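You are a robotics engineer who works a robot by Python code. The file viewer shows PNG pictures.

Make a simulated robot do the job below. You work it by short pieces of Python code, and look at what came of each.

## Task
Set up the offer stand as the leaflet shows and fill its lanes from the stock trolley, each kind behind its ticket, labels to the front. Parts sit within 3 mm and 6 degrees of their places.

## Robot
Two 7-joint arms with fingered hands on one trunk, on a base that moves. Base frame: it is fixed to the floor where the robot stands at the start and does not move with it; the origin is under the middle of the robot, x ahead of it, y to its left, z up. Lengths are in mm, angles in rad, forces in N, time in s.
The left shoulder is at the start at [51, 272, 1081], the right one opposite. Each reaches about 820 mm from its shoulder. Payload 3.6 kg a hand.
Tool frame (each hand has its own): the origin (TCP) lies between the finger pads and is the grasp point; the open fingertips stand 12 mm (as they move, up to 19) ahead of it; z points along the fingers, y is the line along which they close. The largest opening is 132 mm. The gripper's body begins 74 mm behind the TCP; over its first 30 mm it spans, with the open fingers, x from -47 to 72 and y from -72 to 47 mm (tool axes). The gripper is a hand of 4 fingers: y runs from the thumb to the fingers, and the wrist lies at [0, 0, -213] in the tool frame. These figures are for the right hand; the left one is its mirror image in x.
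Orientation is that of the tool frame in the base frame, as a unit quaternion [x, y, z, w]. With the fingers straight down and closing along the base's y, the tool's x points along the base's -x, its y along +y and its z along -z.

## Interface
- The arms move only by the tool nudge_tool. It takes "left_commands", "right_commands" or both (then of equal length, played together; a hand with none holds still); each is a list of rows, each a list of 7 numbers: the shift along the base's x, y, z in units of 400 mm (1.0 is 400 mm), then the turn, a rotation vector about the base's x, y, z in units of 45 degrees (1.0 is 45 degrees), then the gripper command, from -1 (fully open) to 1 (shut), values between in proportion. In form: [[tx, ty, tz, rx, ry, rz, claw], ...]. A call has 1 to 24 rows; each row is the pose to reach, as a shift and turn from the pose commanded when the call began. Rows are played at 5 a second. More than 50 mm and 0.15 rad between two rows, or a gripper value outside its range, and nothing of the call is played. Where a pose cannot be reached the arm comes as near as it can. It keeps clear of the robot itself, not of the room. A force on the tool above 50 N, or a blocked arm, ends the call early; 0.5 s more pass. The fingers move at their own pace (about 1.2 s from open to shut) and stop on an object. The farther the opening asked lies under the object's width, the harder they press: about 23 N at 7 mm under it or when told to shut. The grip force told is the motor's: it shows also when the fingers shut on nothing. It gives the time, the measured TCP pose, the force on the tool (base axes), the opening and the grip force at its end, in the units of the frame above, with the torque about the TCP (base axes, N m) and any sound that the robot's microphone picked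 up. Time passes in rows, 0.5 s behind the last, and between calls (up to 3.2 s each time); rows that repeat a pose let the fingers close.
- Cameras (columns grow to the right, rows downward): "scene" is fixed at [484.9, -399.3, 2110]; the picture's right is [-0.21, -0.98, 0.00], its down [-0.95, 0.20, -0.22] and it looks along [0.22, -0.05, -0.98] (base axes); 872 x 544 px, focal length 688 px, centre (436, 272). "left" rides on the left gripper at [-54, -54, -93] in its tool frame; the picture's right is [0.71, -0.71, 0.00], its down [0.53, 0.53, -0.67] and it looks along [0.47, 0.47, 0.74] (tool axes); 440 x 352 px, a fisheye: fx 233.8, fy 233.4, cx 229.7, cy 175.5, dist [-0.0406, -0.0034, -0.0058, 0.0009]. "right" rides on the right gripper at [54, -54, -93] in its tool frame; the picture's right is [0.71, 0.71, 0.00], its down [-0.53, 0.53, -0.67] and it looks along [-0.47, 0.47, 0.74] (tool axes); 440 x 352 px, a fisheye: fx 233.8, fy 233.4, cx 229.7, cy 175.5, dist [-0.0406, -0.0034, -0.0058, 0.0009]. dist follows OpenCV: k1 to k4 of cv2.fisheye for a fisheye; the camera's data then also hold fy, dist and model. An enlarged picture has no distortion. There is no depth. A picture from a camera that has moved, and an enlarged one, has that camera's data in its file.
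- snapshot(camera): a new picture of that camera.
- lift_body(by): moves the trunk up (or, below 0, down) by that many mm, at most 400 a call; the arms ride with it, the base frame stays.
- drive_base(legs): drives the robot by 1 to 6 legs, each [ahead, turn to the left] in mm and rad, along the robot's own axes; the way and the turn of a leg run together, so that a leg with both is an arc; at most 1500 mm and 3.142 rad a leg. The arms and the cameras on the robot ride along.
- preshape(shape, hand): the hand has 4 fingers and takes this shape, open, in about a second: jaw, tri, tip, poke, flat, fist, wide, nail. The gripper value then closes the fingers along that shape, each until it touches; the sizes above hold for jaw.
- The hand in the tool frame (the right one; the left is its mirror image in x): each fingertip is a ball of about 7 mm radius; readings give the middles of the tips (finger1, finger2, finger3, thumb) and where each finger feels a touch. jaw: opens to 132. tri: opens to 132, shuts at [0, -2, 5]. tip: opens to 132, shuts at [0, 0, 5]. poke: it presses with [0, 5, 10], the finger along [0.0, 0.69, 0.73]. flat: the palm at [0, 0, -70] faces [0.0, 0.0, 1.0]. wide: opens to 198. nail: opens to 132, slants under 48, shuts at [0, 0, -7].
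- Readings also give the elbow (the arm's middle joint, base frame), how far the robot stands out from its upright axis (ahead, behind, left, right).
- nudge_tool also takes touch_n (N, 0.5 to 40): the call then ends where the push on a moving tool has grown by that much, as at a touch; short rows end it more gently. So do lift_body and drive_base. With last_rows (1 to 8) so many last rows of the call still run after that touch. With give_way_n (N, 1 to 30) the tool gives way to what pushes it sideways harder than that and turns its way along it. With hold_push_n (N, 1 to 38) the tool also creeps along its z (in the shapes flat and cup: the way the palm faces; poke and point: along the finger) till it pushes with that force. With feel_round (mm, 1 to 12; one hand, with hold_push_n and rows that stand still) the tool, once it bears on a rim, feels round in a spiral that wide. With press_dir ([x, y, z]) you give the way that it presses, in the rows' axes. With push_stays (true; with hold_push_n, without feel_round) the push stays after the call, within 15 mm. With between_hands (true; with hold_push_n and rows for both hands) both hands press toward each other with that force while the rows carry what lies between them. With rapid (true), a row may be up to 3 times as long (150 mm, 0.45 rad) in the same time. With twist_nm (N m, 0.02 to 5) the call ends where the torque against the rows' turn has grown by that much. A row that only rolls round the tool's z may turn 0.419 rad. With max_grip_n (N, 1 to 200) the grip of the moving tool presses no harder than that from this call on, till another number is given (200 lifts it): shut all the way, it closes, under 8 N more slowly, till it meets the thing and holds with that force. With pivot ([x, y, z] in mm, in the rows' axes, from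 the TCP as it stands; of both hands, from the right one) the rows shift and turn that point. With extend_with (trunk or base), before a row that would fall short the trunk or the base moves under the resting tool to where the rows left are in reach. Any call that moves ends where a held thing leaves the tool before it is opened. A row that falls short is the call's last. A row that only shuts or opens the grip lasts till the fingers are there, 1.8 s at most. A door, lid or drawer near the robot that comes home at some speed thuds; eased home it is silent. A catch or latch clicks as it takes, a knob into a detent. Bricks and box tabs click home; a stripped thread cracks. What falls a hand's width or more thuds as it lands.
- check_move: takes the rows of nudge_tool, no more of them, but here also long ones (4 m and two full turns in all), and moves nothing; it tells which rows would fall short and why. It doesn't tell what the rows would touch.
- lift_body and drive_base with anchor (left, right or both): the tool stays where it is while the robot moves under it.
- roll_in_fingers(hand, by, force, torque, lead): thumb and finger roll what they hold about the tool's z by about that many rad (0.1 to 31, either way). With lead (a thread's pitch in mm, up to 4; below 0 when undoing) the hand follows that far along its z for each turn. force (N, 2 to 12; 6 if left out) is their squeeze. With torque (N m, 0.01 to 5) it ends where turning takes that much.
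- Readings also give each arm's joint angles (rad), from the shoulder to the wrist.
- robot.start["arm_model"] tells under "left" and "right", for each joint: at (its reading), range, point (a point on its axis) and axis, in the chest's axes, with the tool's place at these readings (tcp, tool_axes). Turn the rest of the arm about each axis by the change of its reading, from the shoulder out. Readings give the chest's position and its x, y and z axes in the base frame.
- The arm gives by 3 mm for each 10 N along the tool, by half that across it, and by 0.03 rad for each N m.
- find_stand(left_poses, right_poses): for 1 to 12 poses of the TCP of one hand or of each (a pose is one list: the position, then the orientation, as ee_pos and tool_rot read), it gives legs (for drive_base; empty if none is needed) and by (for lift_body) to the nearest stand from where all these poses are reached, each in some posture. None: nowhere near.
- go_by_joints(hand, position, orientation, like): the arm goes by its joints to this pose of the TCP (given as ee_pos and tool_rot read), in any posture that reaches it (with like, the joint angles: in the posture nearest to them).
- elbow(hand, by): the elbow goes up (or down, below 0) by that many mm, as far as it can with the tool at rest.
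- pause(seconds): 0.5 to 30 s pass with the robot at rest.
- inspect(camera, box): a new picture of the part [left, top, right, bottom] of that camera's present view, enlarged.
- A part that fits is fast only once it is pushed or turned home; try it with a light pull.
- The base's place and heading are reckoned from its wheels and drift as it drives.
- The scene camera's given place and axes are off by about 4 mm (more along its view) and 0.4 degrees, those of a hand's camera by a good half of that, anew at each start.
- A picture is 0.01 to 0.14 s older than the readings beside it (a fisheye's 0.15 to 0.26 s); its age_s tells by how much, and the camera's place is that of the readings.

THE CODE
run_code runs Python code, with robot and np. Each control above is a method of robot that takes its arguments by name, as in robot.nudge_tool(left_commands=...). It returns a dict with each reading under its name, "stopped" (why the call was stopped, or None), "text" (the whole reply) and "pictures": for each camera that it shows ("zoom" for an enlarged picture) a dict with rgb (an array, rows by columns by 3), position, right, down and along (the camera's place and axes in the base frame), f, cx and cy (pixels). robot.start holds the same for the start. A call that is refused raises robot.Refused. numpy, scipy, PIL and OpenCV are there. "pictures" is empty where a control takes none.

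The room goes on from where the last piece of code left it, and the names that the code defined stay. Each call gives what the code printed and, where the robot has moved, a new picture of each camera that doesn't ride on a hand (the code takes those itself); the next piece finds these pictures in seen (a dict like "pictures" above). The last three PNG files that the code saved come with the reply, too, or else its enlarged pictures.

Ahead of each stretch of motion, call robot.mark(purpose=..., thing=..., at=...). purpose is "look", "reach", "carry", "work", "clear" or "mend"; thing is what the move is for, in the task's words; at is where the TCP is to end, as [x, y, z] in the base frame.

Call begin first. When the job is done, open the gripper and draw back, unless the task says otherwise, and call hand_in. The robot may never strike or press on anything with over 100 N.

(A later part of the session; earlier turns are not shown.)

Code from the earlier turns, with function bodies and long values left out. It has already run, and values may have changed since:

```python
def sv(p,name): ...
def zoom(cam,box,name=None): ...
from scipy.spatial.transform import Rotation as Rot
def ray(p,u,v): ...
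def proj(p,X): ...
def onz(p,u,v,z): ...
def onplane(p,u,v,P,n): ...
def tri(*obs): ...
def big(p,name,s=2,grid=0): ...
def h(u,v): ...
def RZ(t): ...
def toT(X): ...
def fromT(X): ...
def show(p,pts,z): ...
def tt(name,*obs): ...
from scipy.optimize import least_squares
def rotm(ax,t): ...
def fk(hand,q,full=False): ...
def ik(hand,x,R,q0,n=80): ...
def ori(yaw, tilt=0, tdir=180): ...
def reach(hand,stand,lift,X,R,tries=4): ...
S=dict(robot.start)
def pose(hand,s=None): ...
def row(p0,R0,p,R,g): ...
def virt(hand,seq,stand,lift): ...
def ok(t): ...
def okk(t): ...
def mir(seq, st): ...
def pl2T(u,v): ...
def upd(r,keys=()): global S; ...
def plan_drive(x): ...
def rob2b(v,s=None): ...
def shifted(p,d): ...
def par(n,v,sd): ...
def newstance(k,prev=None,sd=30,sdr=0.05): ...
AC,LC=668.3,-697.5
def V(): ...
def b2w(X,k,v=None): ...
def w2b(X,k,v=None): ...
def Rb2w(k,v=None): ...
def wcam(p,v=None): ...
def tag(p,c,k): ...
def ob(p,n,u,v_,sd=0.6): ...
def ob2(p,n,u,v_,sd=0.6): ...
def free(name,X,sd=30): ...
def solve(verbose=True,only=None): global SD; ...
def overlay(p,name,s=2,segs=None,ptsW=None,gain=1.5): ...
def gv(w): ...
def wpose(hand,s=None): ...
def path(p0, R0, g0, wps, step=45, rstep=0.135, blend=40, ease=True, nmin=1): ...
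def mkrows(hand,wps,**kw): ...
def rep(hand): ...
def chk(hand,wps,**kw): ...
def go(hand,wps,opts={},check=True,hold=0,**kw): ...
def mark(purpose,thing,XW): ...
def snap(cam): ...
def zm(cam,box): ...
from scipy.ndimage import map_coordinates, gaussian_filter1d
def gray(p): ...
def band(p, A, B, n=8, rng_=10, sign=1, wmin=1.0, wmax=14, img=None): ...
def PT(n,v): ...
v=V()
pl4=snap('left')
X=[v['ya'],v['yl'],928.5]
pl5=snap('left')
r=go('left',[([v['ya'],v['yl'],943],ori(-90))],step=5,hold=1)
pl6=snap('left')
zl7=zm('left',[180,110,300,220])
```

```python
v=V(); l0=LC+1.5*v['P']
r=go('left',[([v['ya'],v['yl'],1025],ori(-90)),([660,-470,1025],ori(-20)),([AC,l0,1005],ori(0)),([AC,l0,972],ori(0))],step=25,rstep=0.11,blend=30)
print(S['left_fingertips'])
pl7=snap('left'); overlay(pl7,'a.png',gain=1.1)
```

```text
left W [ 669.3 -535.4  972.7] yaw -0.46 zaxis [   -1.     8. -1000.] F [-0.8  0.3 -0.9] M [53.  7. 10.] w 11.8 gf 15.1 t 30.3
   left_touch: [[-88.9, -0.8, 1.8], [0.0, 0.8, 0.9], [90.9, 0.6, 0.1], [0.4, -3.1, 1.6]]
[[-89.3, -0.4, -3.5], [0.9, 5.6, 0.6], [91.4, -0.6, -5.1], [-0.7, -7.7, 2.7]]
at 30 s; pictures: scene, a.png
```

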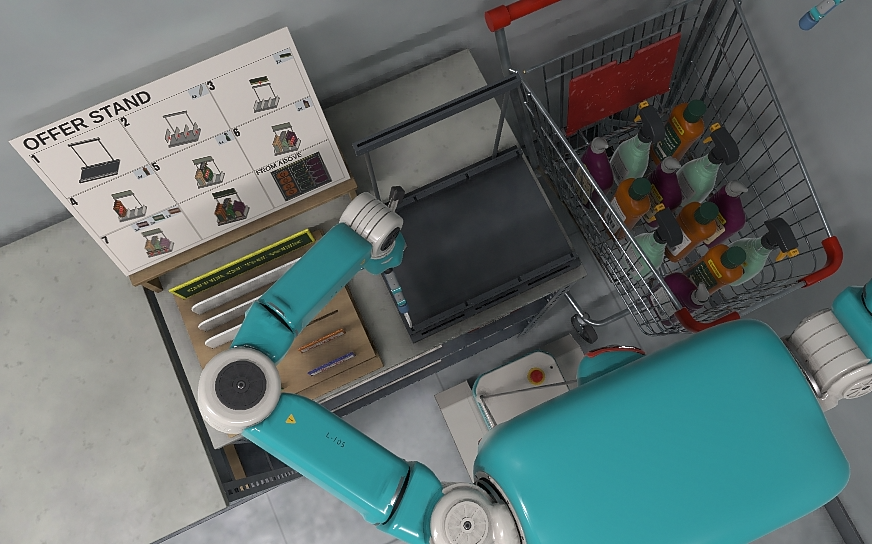

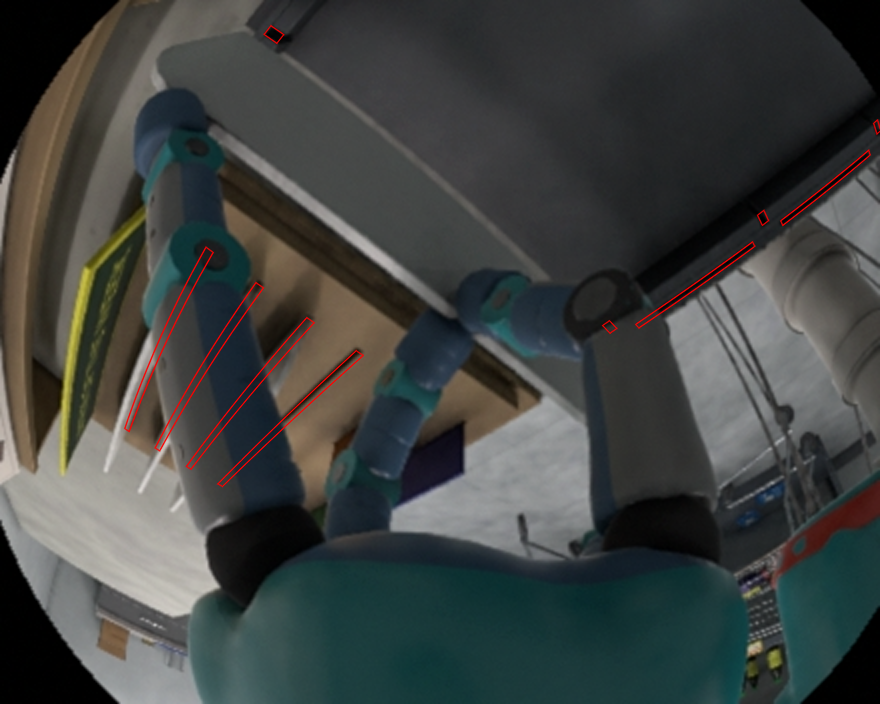

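```python
zl8=zm('left',[70,0,170,80]); overlay(zl8,'a.png',gain=1.8)
zs4=zm('scene',[380,295,450,345]); overlay(zs4,'b.png',s=1,gain=1.8)
zl9=zm('left',[290,60,440,180]); overlay(zl9,'c.png',gain=1.8)
print(S['clock'])
```

```text
30.3
at 30 s; pictures: a.png, b.png, c.png
```

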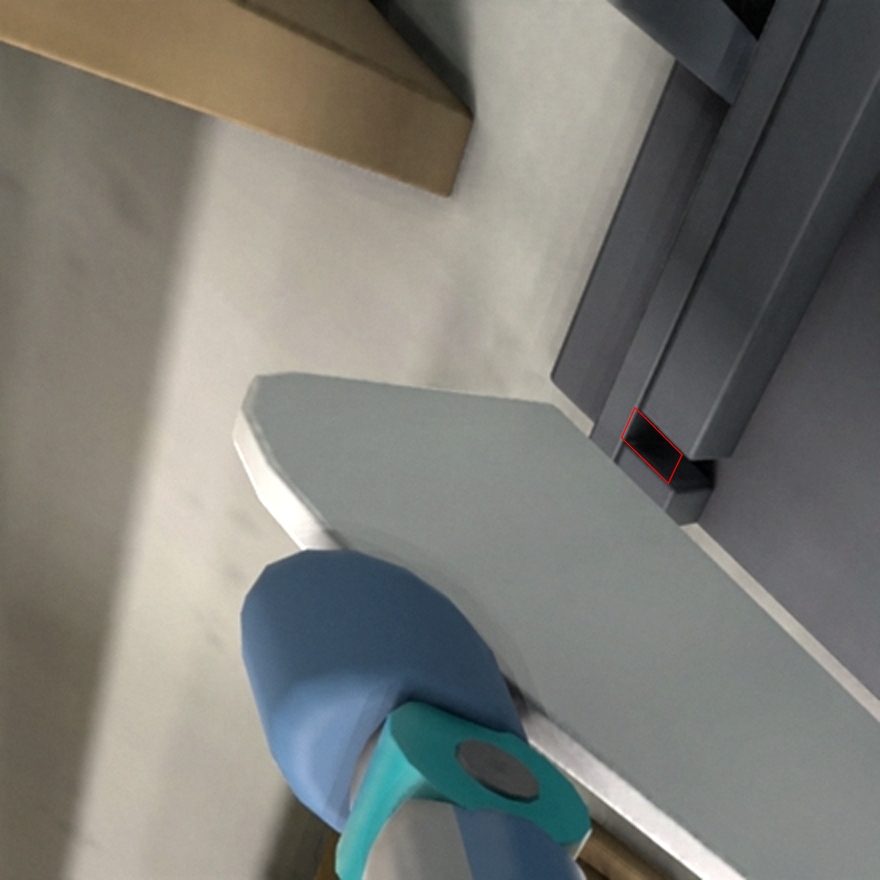

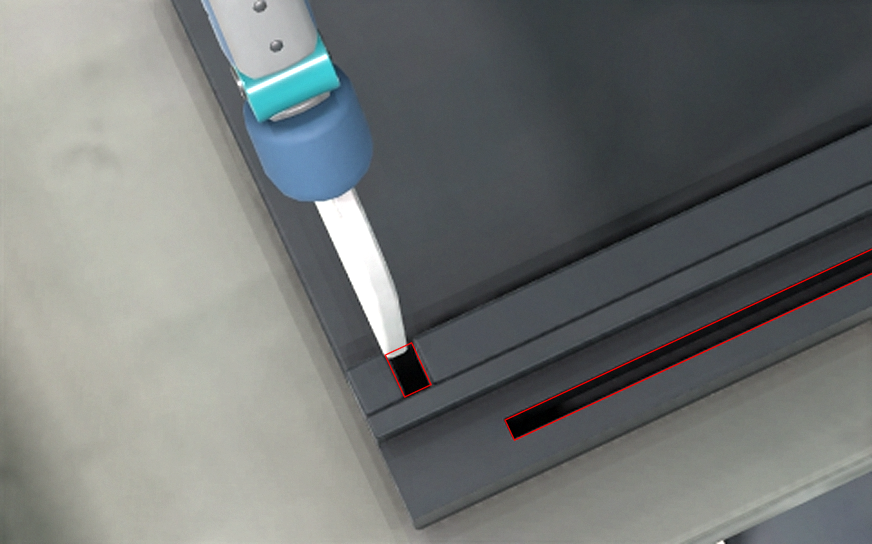

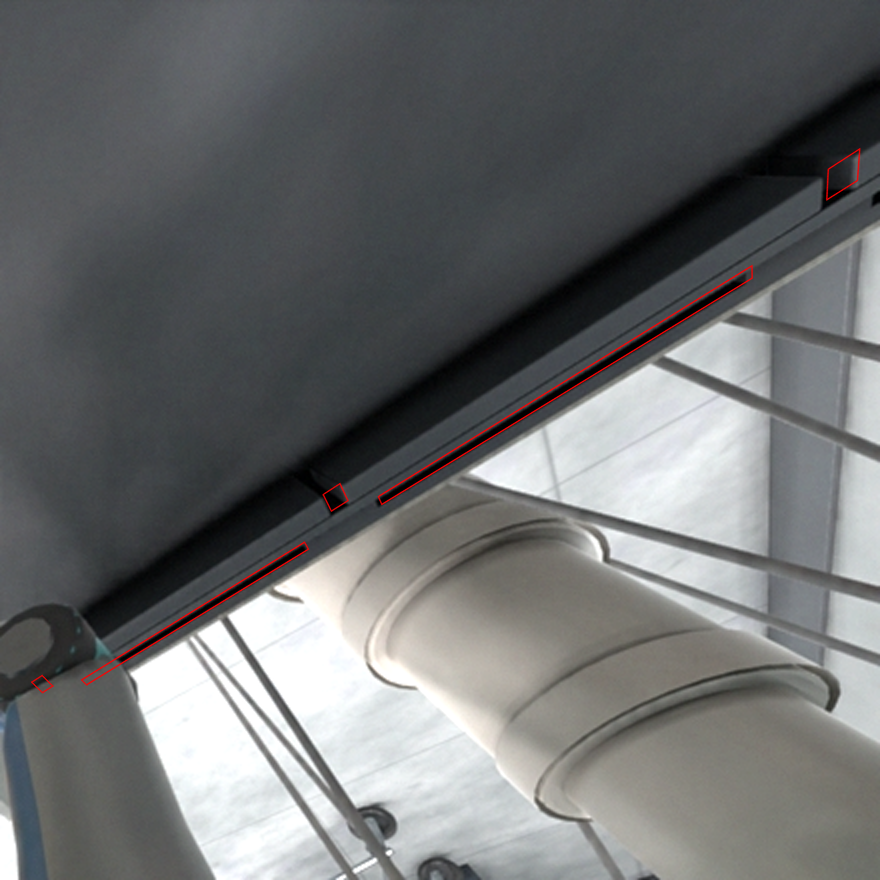

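```python
def edge(p,A,B,n=8,rng_=6,sign=0,img=None):
    c=wcam(p); g=gray(p) if img is None else img; out=[]
    for t in np.linspace(0,1,n):
        X=A+(B-A)*t; uv,uv2=proj(c,[X,X+(B-A)*0.01]); d=(uv2-uv)/np.linalg.norm(uv2-uv); nn=np.array([-d[1],d[0]])
        if not(3<uv[0]<g.shape[1]-3 and 3<uv[1]<g.shape[0]-3): continue
        s=np.arange(-rng_,rng_+.01,0.1); pr_=np.mean([map_coordinates(g,[uv[1]+s*nn[1]+k*d[1],uv[0]+s*nn[0]+k*d[0]],order=1,mode='nearest') for k in range(-3,4)],0)
        dg=gaussian_filter1d(pr_,7,order=1); sc=np.abs(dg) if sign==0 else dg*sign; i=sc.argmax(); out.append((*(uv+nn*s[i]),s[i],dg[i]*10))
    return np.array(out)
ob2(zl8,('n',0,1,-1,1),640,407,1.2); ob2(zl8,('n',0,1,1,1),624,438,1.2); ob2(zl8,('n',0,1,-1,0),690,459,2); ob2(zl8,('n',0,1,1,0),677,491,2)
ob2(zl9,('ts',0,-1,0),307,547,1); ob2(zl9,('ts',1,1,0),377,502,1); ob2(zl9,('ts',1,-1,0),744,277,1.5)
s=solve()
def platefit(ptobs,edgeobs,x0,sd0,T=4.0):
    # plate frame: origin mid of the bottom edge; u along length, w across, z up. x=[a,l,z,roll,pitch,yaw,H,hl]
    def P(x,q):
        R=Rot.from_euler('xyz',x[3:6]).as_matrix(); u,w,z=q
        return x[:3]+R@np.array([u*x[7],w*T/2,z*x[6]])
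    cams={id(o[0]):wcam(o[0]) for o in ptobs+edgeobs}
    def res(x):
        r=[(x-x0)/sd0]
        for p,q,uv in ptobs: r.append((proj(cams[id(p)],P(x,q))[0]-uv)/0.7)
        for p,qa,qb,M in edgeobs:
            A,B=proj(cams[id(p)],[P(x,qa),P(x,qb)]); d=(B-A)/np.linalg.norm(B-A); r.append(((np.array(M,float)-A)@np.array([-d[1],d[0]]))/0.7)
        return np.concatenate(r)
    s=least_squares(res,np.array(x0,float),x_scale=sd0); sd=np.sqrt(np.diag(np.linalg.inv(s.jac.T@s.jac)))
    x=s.x; print('plate',x[:3],'rpy deg',np.round(np.degrees(x[3:6]),2).tolist(),'H,hl',x[6:],'rms %.2f'%np.sqrt(np.mean(s.fun**2)),'sd',np.round(sd[:3],2),np.round(np.degrees(sd[3:6]),2).tolist(),sd[6:])
    print(' bottom ends',P(x,(-1,0,0)),P(x,(1,0,0)),'top mid',P(x,(0,0,1)))
    return x,(lambda q:P(x,q))
def platesegs(Pf): return [(Pf((-1,w,0)),Pf((1,w,0))) for w in (1,-1)]+[(Pf((-.8,w,1)),Pf((.8,w,1))) for w in (1,-1)]+[(Pf((u,w,0)),Pf((u,w,.7))) for w in (1,-1) for u in (1,-1)]
rep('left'); p,R=wpose('left')
po=[(zl8,(1,-1,0),np.array(h(552,403))),(zs4,(-1,1,0),np.array([387,357.])),(zs4,(-1,-1,0),np.array([406,348.]))]
eo=[(zl8,(1,-1,0),(1,-1,1),[h(292,372),h(420,387)]),(zl8,(-1,-1,0),(1,-1,0),[h(880,724),h(700,547)]),(zl8,(-1,-1,1),(1,-1,1),[h(540,712),h(746,880)]),
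    (zs4,(-1,1,1),(1,1,1),[(314,202)]),(zs4,(-1,-1,0),(-1,-1,1),[(400,300)])]
x0=np.array([p[0],p[1],p[2]-72,0,0,0,70,114.5]); sd0=np.array([3,3,10,0.05,0.01,0.03,10,0.5])
x,Pf=platefit(po,eo,x0,sd0)
print('TCP',p)
overlay(zl8,'a.png',segs=platesegs(Pf),gain=1.6); overlay(zs4,'b.png',s=1,segs=platesegs(Pf),gain=1.3); overlay(pl7,'c.png',segs=platesegs(Pf),gain=1.5)
```

```text
rms 0.4563710384322036
scene_t0=-5.1±3.0, scene_r0=-3.0±1.9, scene_t1=-2.6±3.1, scene_r1=0.3±1.8, scene_t2=1.5±2.1, scene_r2=1.8±4.0, left_t0=-1.2±0.5, left_r0=-0.5±1.5, left_t1=-1.2±1.2, left_r1=1.4±1.6, left_t2=-1.2±1.3, left_r2=0.5±2.8, right_t0=-0.1±2.3, right_r0=-1.2±2.7, right_t1=0.0±2.2, right_r1=0.0±3.1, right_t2=-2.3±2.3, right_r2=-0.5±3.0, st0_x=-2.1±3.0, st0_y=-4.1±2.9, st0_h=3.3±4.1, st1_x=-14.8±0.7, st1_y=-6.0±0.5, st1_h=-20.3±3.2, st2_x=-16.2±1.0, st2_y=-5.6±0.6, st2_h=-18.5±3.1, P=108.1±0.2, zr=870.9±2.0, zt=866.2±1.9, hl=115.5±0.2, hb=107.7±0.2, nw=2.4±0.1, ta=541.0±0.3, tl=42.8±0.1, tw=1.9±0.1, zh=1162.5±2.5, ha=795.9±0.9, hhl=131.0±0.4, hw=2.4±0.2, zy=876.5±2.0, yl=-311.2±0.6, ya=644.0±0.5, yp=33.9±0.2, yh=0.2±1.0, yhl=115.4±0.3, yw=2.5±0.4, zd=931.3±1.8, lean0=-0.0±0.4, lean1=0.1±0.4, lean2=0.1±0.4, lean3=0.1±0.4
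left W [ 669.6 -534.7  972.7] yaw -0.48 zaxis [   -1.     8. -1000.] F [-0.8  0.3 -0.9] M [53.  7. 10.] w 11.8 gf 15.1 t 30.3
   left_touch: [[-88.9, -0.8, 1.8], [0.0, 0.8, 0.9], [90.9, 0.6, 0.1], [0.4, -3.1, 1.6]]
plate [ 670.9 -534.1  897.3] rpy deg [-0.84, 2.04, 0.06] H,hl [ 68.9 115.4] rms 3.21 sd [0.6 0.4 2.3] [0.11, 0.24, 0.22] [1.2 0.3]
 bottom ends [ 555.6 -534.2  901.4] [ 786.2 -534.   893.2] top mid [ 673.4 -533.1  966.1]
TCP [ 669.6 -534.7  972.7]
at 30 s; pictures: a.png, b.png, c.png
```

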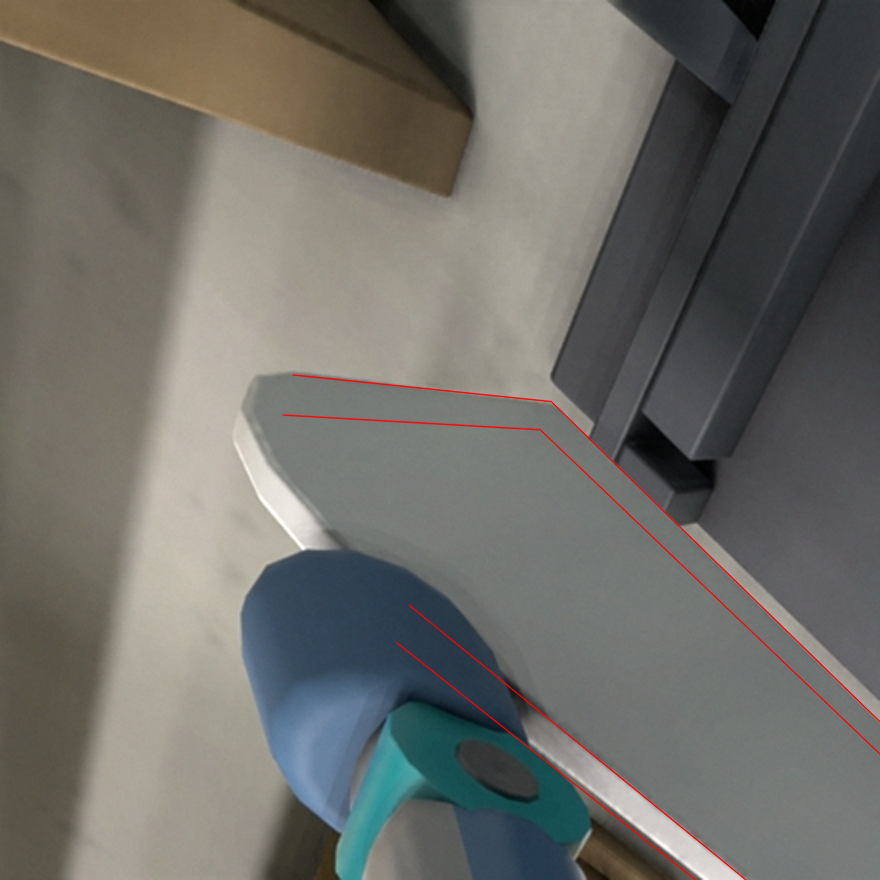

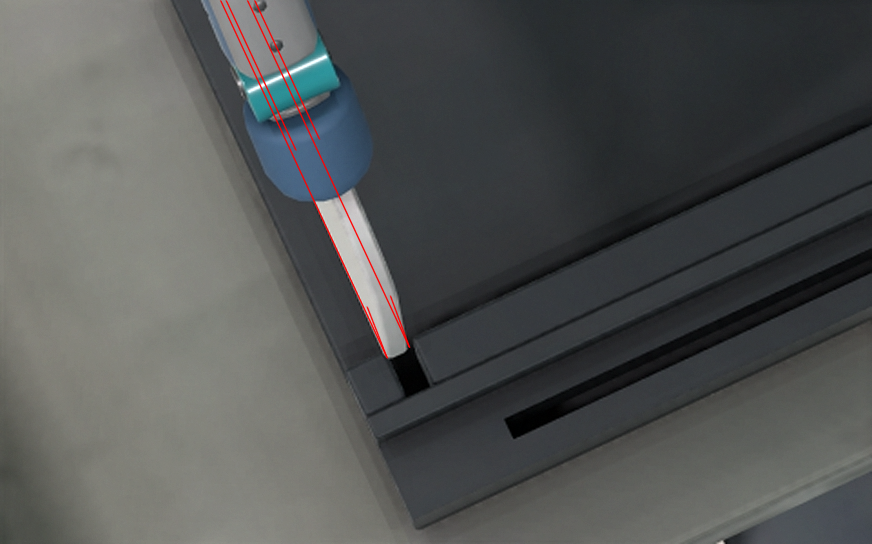

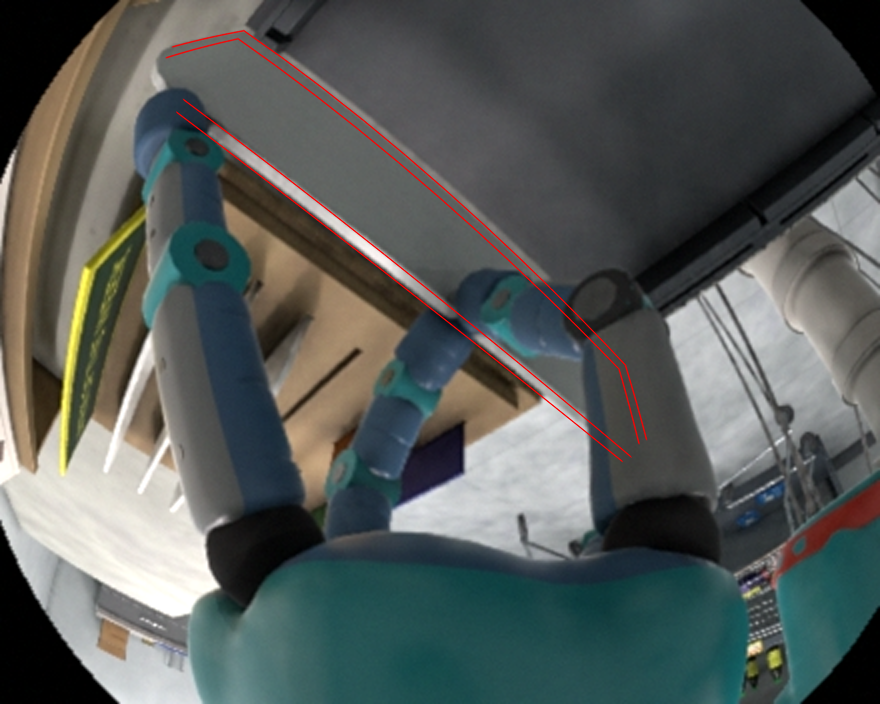

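```python
zl10=zm('left',[100,20,300,220])
x[:]=[669.5,-535,901,-0.0,0,0,70,114.5]
def mkP(x,T=4.0):
    R=Rot.from_euler('xyz',x[3:6]).as_matrix()
    return lambda q: x[:3]+R@np.array([q[0]*x[7],q[1]*T/2,q[2]*x[6]])
eo=[(zl8,(1,-1,0),(1,-1,1),[h(292,372),h(420,387)]),(zl8,(-1,-1,0),(1,-1,0),[h(880,724),h(700,547)]),(zl8,(-1,-1,1),(1,-1,1),[h(540,712),h(746,880)]),
    (zs4,(-1,1,0),(1,1,0),[(314,202)]),(zs4,(-1,-1,1),(1,-1,1),[(351,188)]),(zs4,(-1,-1,0),(-1,-1,1),[(400,300)])]
x,Pf=platefit(po,eo,x0,sd0)
e1=edge(zl10,Pf((0.8,-1,0)),Pf((0.1,-1,0)),n=6,rng_=5); print(e1)
b1=band(zl10,Pf((0.65,0,1)),Pf((0.15,0,1)),n=5,rng_=16,wmin=4,wmax=14); print(b1)
b2=band(zl10,Pf((-0.25,0,1)),Pf((-0.5,0,1)),n=3,rng_=16,wmin=3,wmax=14); print(b2)
overlay(zl10,'a.png',segs=platesegs(Pf),gain=1.6); overlay(zs4,'b.png',s=1,segs=platesegs(Pf),gain=1.0)
```

```text
plate [ 670.1 -534.7  899.7] rpy deg [0.43, 0.84, -0.36] H,hl [ 70.  114.4] rms 1.18 sd [0.5 0.3 1.8] [0.09, 0.22, 0.18] [1.  0.2]
 bottom ends [ 555.6 -534.   901.3] [ 784.5 -535.4  898. ] top mid [ 671.1 -535.2  969.7]
[[124.7  67.   -0.  -11.8]
 [164.1 105.6   0.1 -13.2]
 [199.5 140.1   0.1 -12.2]
 [231.6 171.4   0.1  -8.8]
 [260.6 199.7   0.2 -10.3]
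 [287.1 225.6   0.2 -11.5]]
[[ 81.3 160.3  11.8   3.9]
 [136.2 204.3  11.    4.8]
 [183.8 242.4  10.2   5.5]
 [225.5 276.    9.4   6.4]
 [262.4 305.5   9.    3.8]]
[[356.3 380.5   7.8   5.2]
 [378.4 401.1  11.8   0.7]
 [398.7 419.8   3.1   0.9]]
at 30 s; pictures: a.png, b.png
```

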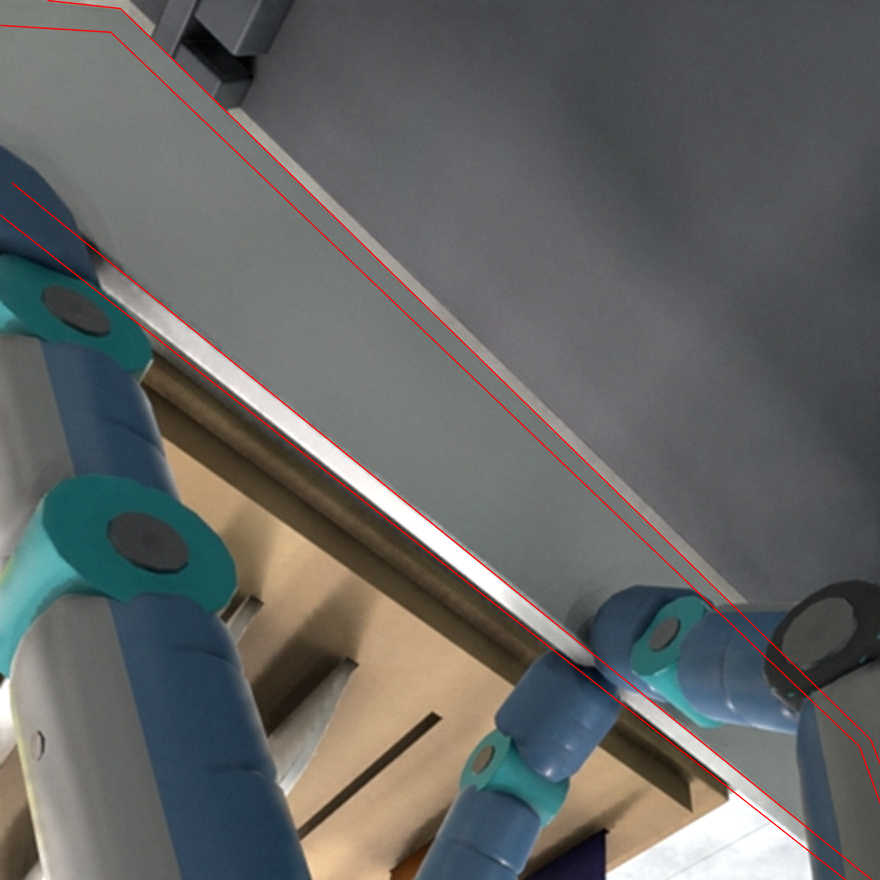

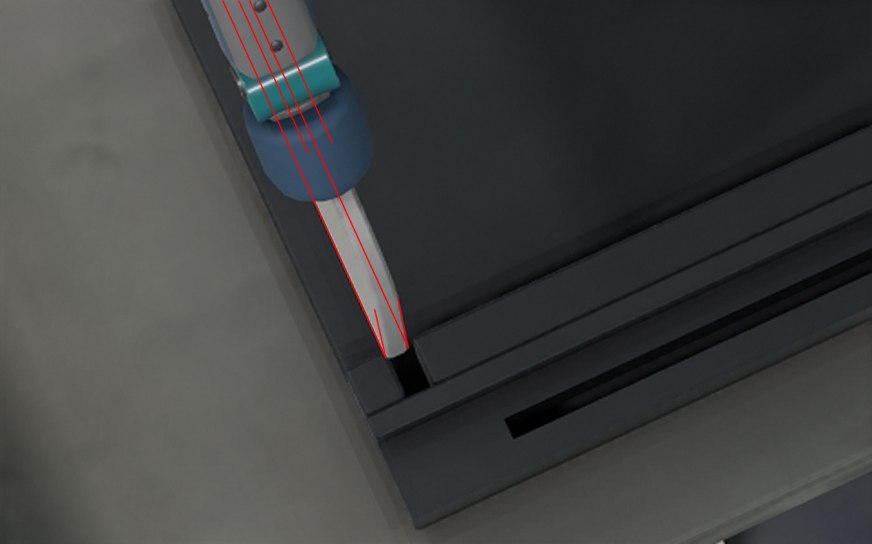

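```python
def mkP(x):
    R=Rot.from_euler('xyz',x[3:6]).as_matrix()
    return lambda q: x[:3]+R@np.array([q[0]*x[7],q[1]*x[8]/2,q[2]*x[6]])
def platefit(ptobs,edgeobs,x0,sd0,extra=None):
    cams={id(o[0]):wcam(o[0]) for o in ptobs+edgeobs}; x0=np.array(x0,float); sd0=np.array(sd0,float)
    def res(x):
        P=mkP(x); r=[(x-x0)/sd0]
        for p,q,uv in ptobs: r.append((proj(cams[id(p)],P(q))[0]-uv)/0.7)
        for p,qa,qb,M in edgeobs:
            A,B=proj(cams[id(p)],[P(qa),P(qb)]); d=(B-A)/np.linalg.norm(B-A); r.append(((np.array(M,float)[:,:2]-A)@np.array([-d[1],d[0]]))/0.7)
        if extra: r.append(extra(P))
        return np.concatenate(r)
    s=least_squares(res,x0,x_scale=sd0,loss='soft_l1',f_scale=2); sd=np.sqrt(np.diag(np.linalg.inv(s.jac.T@s.jac)))
    x=s.x; P=mkP(x); print('plate',x[:3],'rpy deg',np.round(np.degrees(x[3:6]),2).tolist(),'H,hl,T',x[6:],'rms %.2f'%np.sqrt(np.mean(s.fun**2)),'sd',np.round(sd[:3],2),np.round(np.degrees(sd[3:6]),2).tolist(),sd[6:])
    print(' bottom ends',P((-1,0,0)),P((1,0,0)),'top mid',P((0,0,1)),'\n res',s.fun)
    return x,P
eo2=eo+[(zl10,(-1,-1,0),(1,-1,0),e1),(zl10,(-1,0,1),(1,0,1),np.vstack([b1[:4],b2[:1]]))]
x0=np.array([p[0],p[1],p[2]-72,0,0,0,70,114.5,4]); sd0=np.array([3,3,10,0.05,0.02,0.03,10,0.7,0.5])
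x,Pf=platefit(po,eo2,x0,sd0)
```

```text
plate [ 670.4 -534.5  898.3] rpy deg [0.57, 0.96, -0.26] H,hl,T [ 70.8 114.6   3.6] rms 0.90 sd [0.3 0.3 1.2] [0.13, 0.26, 0.15] [0.7 0.2 0.1]
 bottom ends [ 555.8 -534.   900.2] [ 785.  -535.   896.4] top mid [ 671.6 -535.2  969.1] 
 res [ 0.3  0.1 -0.2  0.2  0.8 -0.2  0.1  0.2 -0.8 -0.5 -0.  -1.   0.5  0.6  0.2  0.2  0.3 -0.7  0.3 -0.2 -0.8 -1.4 -1.5  4.3  0.2  0.  -0.  -0.1 -0.3
 -0.3  0.4  0.3  0.3  0.   0. ]
at 30 s; pictures: none, as the robot has not moved
```

```python
HELD={}
def sethold(hand,Xo,Ro):
    p,R=wpose(hand); HELD[hand]=(R.T@(np.array(Xo)-p),R.T@Ro)
def toolfor(hand,Xo,Ro=np.eye(3)):
    t,Q=HELD[hand]; R=Ro@Q.T; return np.array(Xo,float)-R@t,R
def objnow(hand,hl=114.6,ax=0):
    p,R=wpose(hand); t,Q=HELD[hand]; X=p+R@t; Ro=R@Q; d=Ro[:,ax]*hl
    print('obj',X,'rpy',np.round(Rot.from_matrix(Ro).as_euler('xyz',degrees=True),2).tolist(),'ends',X-d,X+d); return X,Ro
xx=x.copy(); xx[4]=np.radians(0.7)
sethold('left',xx[:3]+[0,0,0.7],Rot.from_euler('xyz',xx[3:6]).as_matrix())
v=V(); l0=LC+1.5*v['P']
r=go('left',[toolfor('left',[AC,l0,v['zr']+4])],step=10)
objnow('left'); print('target',AC,l0)
zl11=zm('left',[70,0,170,80]); zs5=zm('scene',[380,295,450,345])
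X,Ro=objnow('left'); xx[:3]=X; xx[3:6]=Rot.from_matrix(Ro).as_euler('xyz'); Pf=mkP(xx)
overlay(zl11,'a.png',segs=platesegs(Pf),gain=1.8); overlay(zs5,'b.png',s=1,segs=platesegs(Pf),gain=1.6)
```

```text
left W [ 666.5 -535.4  946.6] yaw 0.10 zaxis [   11.    -5. -1000.] F [-0.3 -0.4 -0.6] M [-48.  12. -10.] w 11.8 gf 14.6 t 31.4
   left_touch: [[-89.3, 0.1, 2.4], [-0.1, 1.0, 0.7], [91.6, 0.2, 0.1], [-0.1, -3.8, 1.2]]
obj [ 668.3 -536.2  872.9] rpy [-0.22, -0.01, 0.31] ends [ 553.7 -536.8  872.9] [ 782.9 -535.5  872.9]
target 668.3 -535.3053212522719
obj [ 668.3 -536.2  872.9] rpy [-0.22, -0.01, 0.31] ends [ 553.7 -536.8  872.9] [ 782.9 -535.5  872.9]
at 31 s; pictures: scene, a.png, b.png
```

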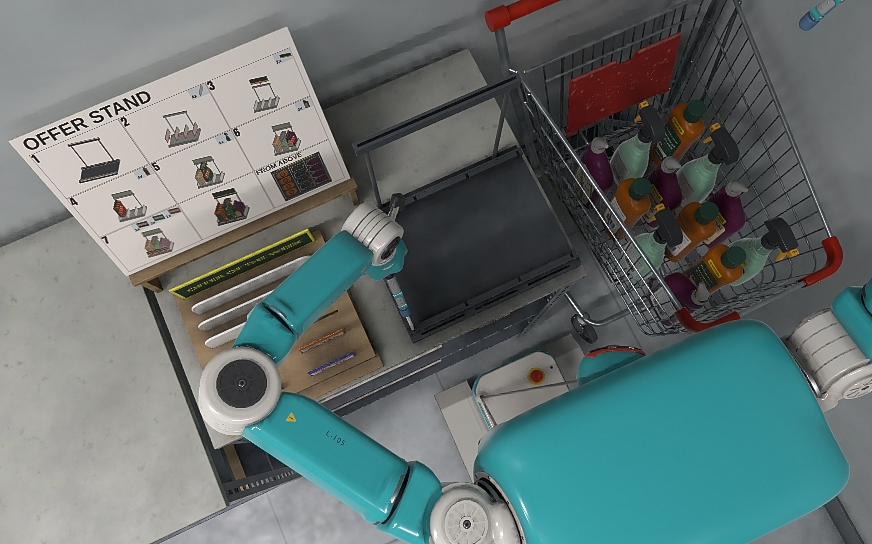

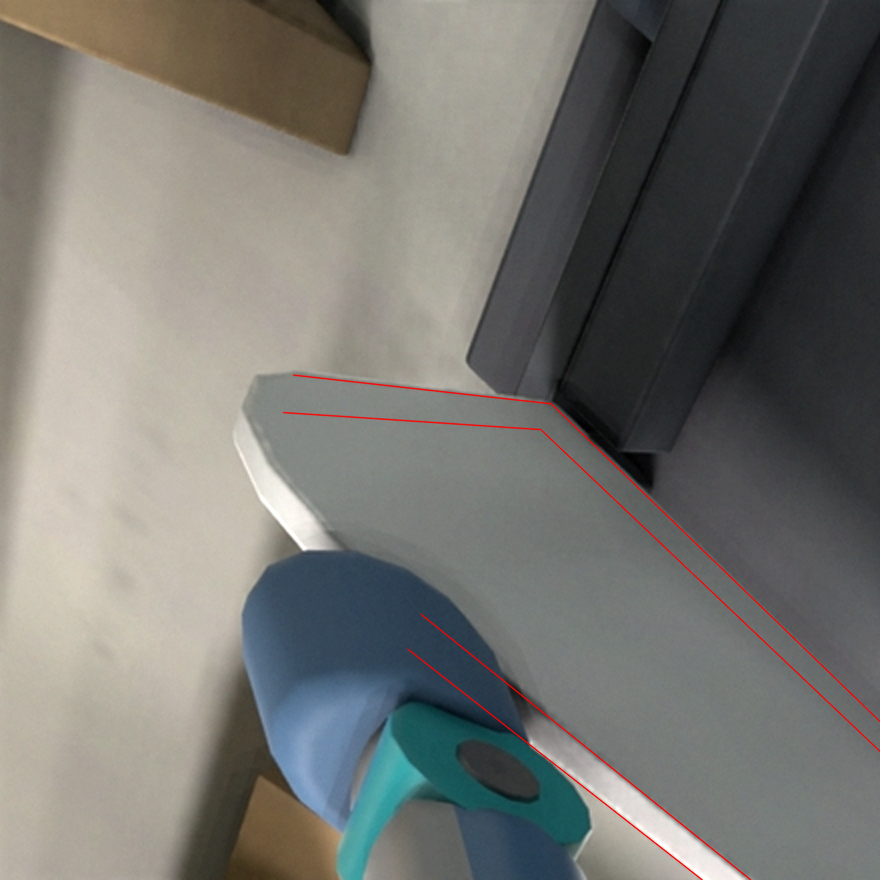

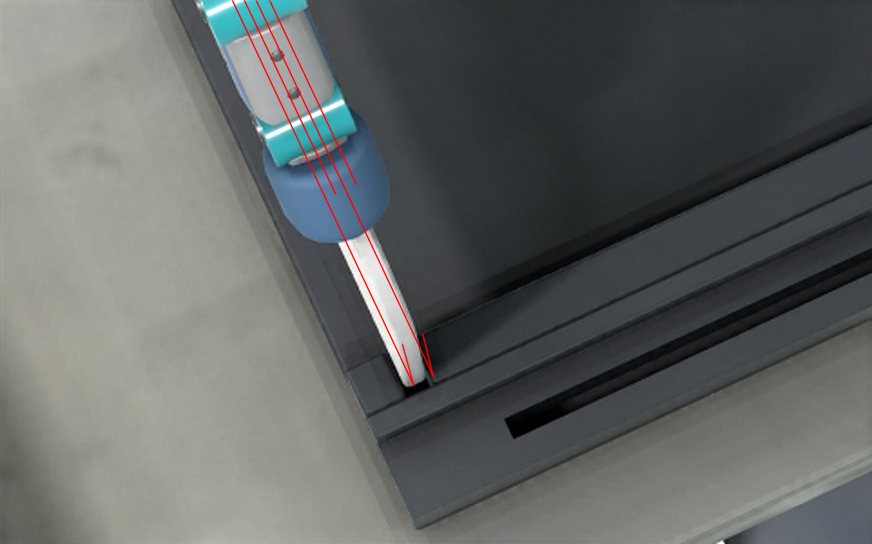

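```python
def rel(hand,d,rv=(0,0,0),g=None,**kw):
    p,R=wpose(hand); return go(hand,[(p+np.array(d,float),Rot.from_rotvec(np.radians(rv)).as_matrix()@R,g)],**kw)
r=rel('left',[0,0,-22],step=3,ease=False,opts=dict(touch_n=4))
objnow('left')
zl12=zm('left',[70,0,170,80]); zs6=zm('scene',[380,295,450,345])
overlay(zl12,'a.png',gain=1.8); overlay(zs6,'b.png',s=1,gain=1.6)
```

```text
left W [ 669.1 -534.1  927.3] yaw 0.10 zaxis [   11.    -5. -1000.] F [-1.  -0.7  1.5] M [ 5. 61. 20.] w 11.8 gf 14.6 t 33.2
   left_touch: [[-88.4, -0.4, 2.1], [0.0, 2.0, 1.2], [90.6, 0.0, -0.2], [-0.5, -2.8, 2.9]]
obj [ 670.9 -534.9  853.6] rpy [-0.22, -0.01, 0.31] ends [ 556.3 -535.5  853.6] [ 785.5 -534.2  853.6]
at 33 s; pictures: scene, a.png, b.png
```

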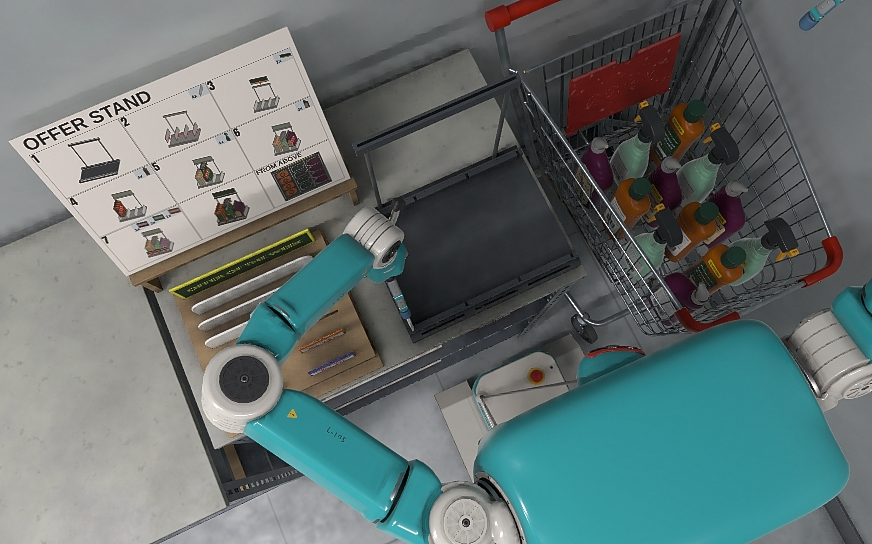

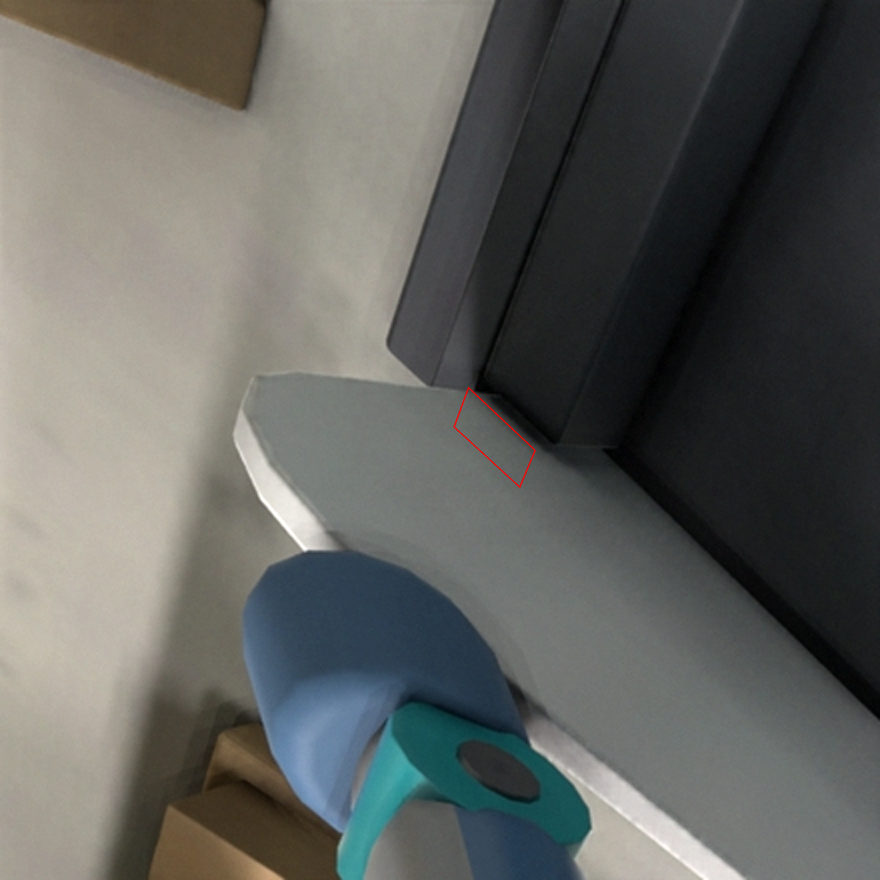

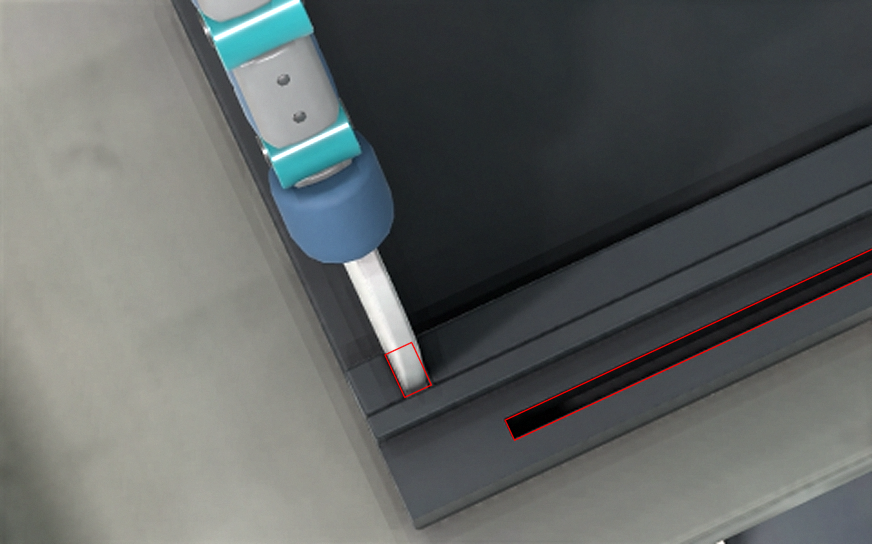

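```python
mark('work','divider 1',[AC,l0,926])
r=rel('left',[0,0,-4],step=1.3,ease=False,opts=dict(touch_n=7),hold=1)
objnow('left'); print(S['left_fingertips'])
zl13=zm('left',[70,0,170,80]); overlay(zl13,'a.png',gain=1.8)
```

```text
STOPPED: stopped in row 5 (left hand): the force on the tool changed by as much as was asked; the commanded pose now lies on the row's line, as far along as the tool got
left W [ 669.6 -534.3  927.3] yaw 0.10 zaxis [   11.    -5. -1000.] F [ 0.2 -0.4  3.2] M [-12.  34. -30.] w 11.8 gf 15.4 t 34.8
   left_touch: [[-89.0, -0.7, 1.9], [0.2, 1.7, 0.7], [90.7, -0.5, -0.7], [-0.4, -3.2, 3.1]]
obj [ 671.3 -535.1  853.6] rpy [-0.22, -0.01, 0.31] ends [ 556.7 -535.7  853.6] [ 785.9 -534.4  853.6]
[[-89.3, -0.4, -3.5], [0.9, 5.6, 0.6], [91.4, -0.6, -5.1], [-0.7, -7.7, 2.7]]
at 35 s; pictures: scene, a.png
```

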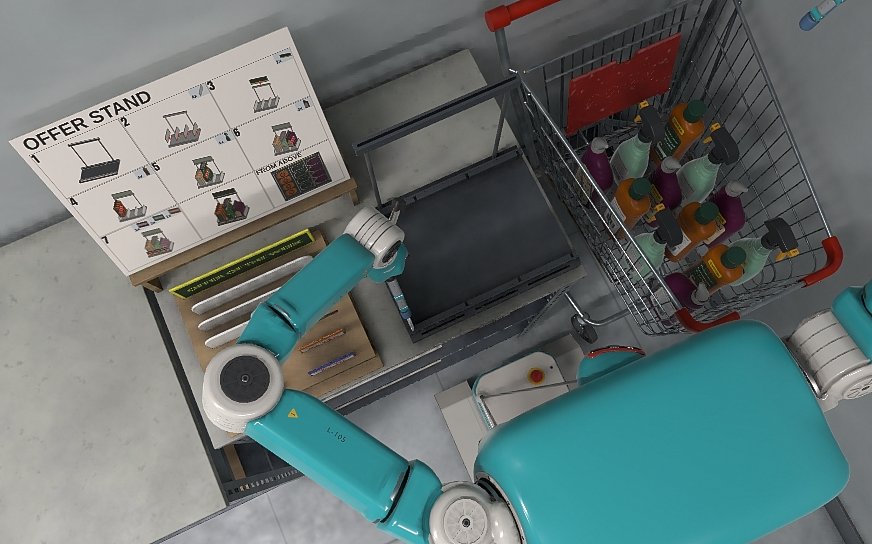

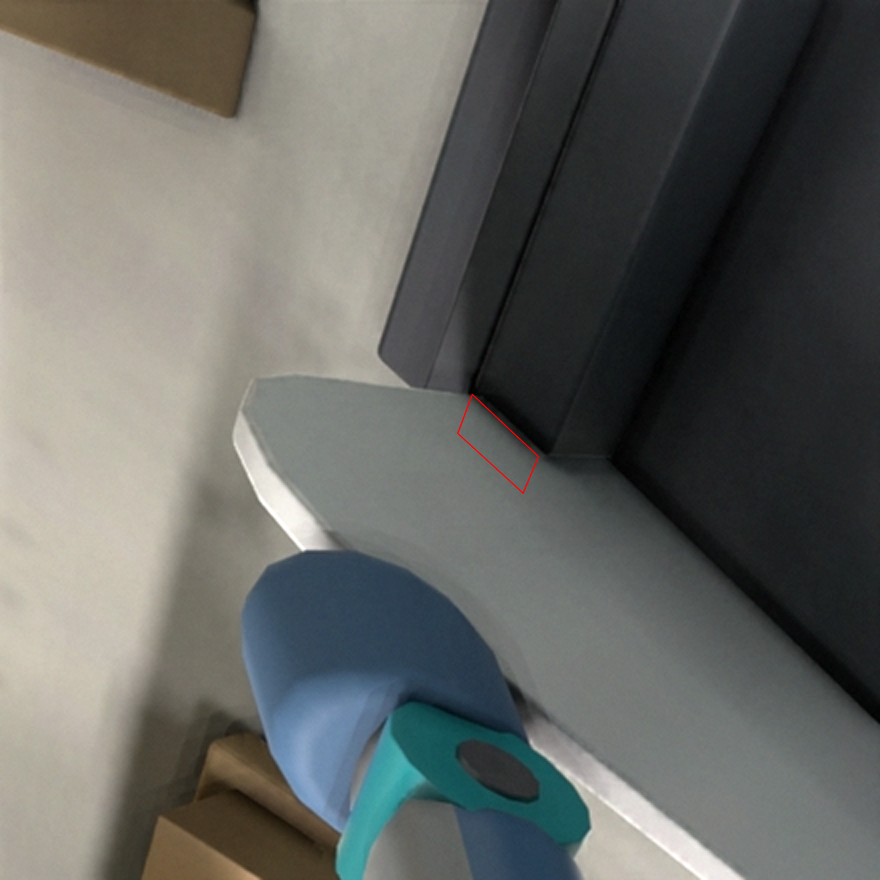

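```python
v=V(); p,R=wpose('left')
mark('clear','divider 1',p+[0,0,45])
r=go('left',[(p,R,gv(15))],hold=1,nmin=1,ease=False)
a2=v['ya']+v['yp']
mark('reach','divider 2',[a2,v['yl'],930])
r=go('left',[(p+[0,0,55],R),([a2,v['yl'],985],ori(-90)),([a2,v['yl'],950],ori(-90))],blend=30)
pl8=snap('left')
def divsegs(i): return [(PT(('dt',i,-90),v)+[d,0,0],PT(('dt',i,90),v)+[d,0,0]) for d in (-1.9,1.9)]
overlay(pl8,'a.png',segs=divsegs(1)+divsegs(2),gain=1.1)
zs7=zm('scene',[340,190,480,350]); overlay(zs7,'b.png',s=1)
```

```text
left W [ 667.6 -534.6  927.1] yaw 0.10 zaxis [   11.    -5. -1000.] F [ 0.9 -0.3  2.7] M [-20. -78. -10.] w 13.3 gf 0.1 t 35.7
   left_mean force: [0.15, -0.11, 2.85]
   left_touch: [[-90.8, 0.0, 1.9], [-0.2, 1.2, 2.3], [92.3, -0.5, -0.8], [-0.4, -3.0, 2.9]]
   right_mean force: [0.31, 0.17, -0.07]
left W [ 677.9 -310.3  948.5] yaw -90.04 zaxis [   -5.    -4. -1000.] F [-0.4  0.7 -0.3] M [ -5. -19.   0.] w 15.4 gf 0.0 t 39.8
at 40 s; pictures: scene, a.png, b.png
```

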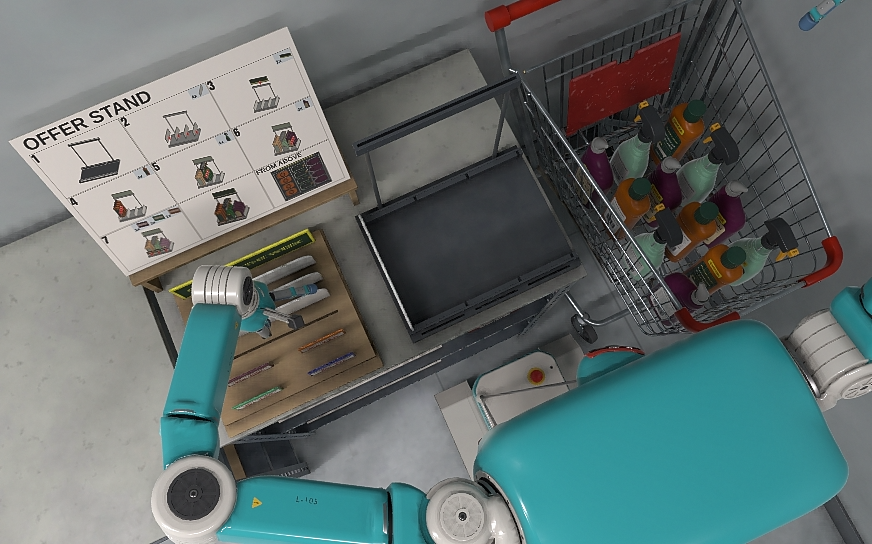

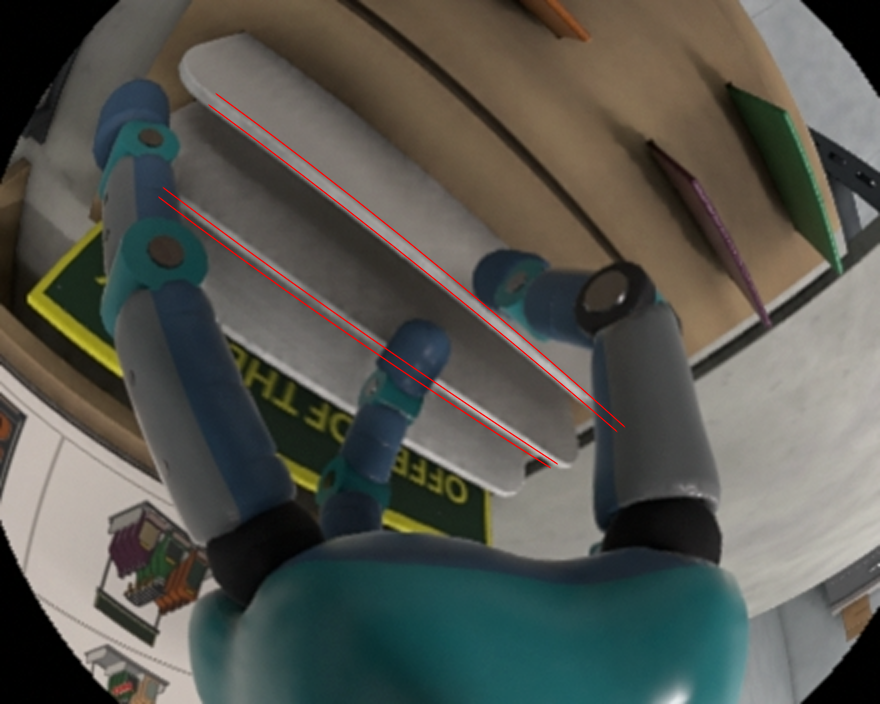

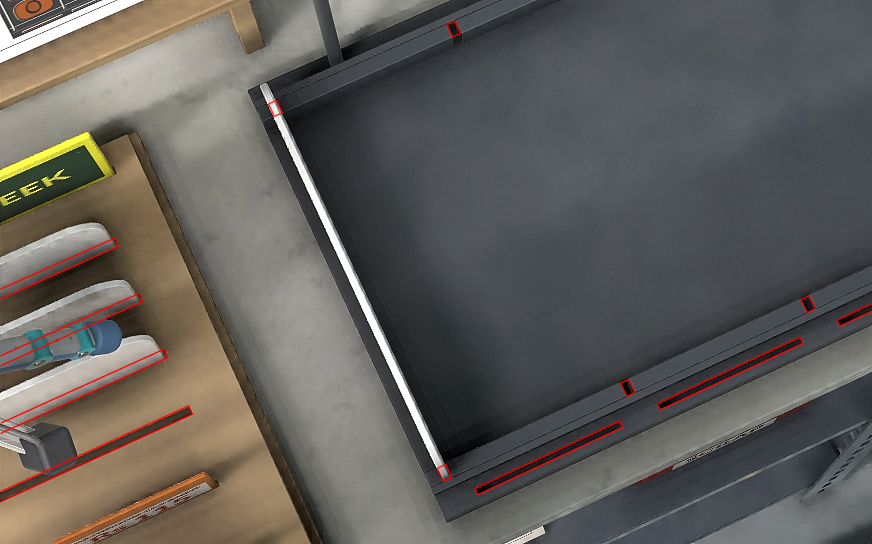

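```python
print(S['left_fingertips'])
r=go('left',[([a2,v['yl'],927],ori(-90))],opts=dict(touch_n=3),step=5,ease=False)
print(S['left_fingertips'])
```

```text
[[-96.0, 0.2, -9.8], [-0.4, 14.4, 4.3], [95.8, 0.0, -8.9], [-0.3, -13.8, 5.1]]
left W [ 678.2 -312.   927.4] yaw -89.88 zaxis [   -2.     6. -1000.] F [-0.9  0.5  1.2] M [-27. -24. -50.] w 15.3 gf 0.0 t 41.3
   left_touch: [-, [-0.2, 33.7, -4.0], -, -]
[[-96.0, 0.2, -9.8], [-0.4, 14.4, 4.3], [95.8, 0.0, -8.9], [-0.3, -13.8, 5.1]]
at 41 s; pictures: scene
```

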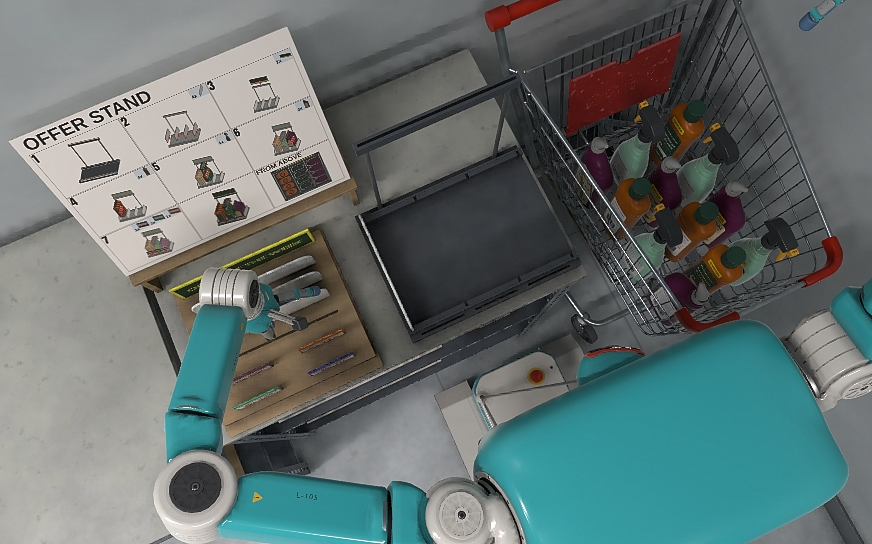

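```python
r=rel('left',[0,0,0],g=1,hold=3,ease=False,opts=dict(max_grip_n=10))
print(S['left_fingertips'])
```

```text
left W [ 678.3 -311.9  927.2] yaw -89.88 zaxis [   -2.     6. -1000.] F [-0.7 -0.2  0.7] M [39. 31.  0.] w 0.1 gf 10.2 t 42.7
   left_mean force: [0.02, -0.08, 0.43]
   left_touch: [[-94.8, -0.1, -4.4], [-0.6, 1.2, 4.9], [95.1, 0.2, -3.4], [-0.1, -2.0, 4.7]]
   right_mean force: [-0.01, 0.12, 0.13]
[[-96.8, 0.0, -9.6], [0.0, 5.5, 5.2], [95.0, -1.0, -8.1], [-0.2, -6.2, 5.0]]
at 43 s; pictures: scene
```

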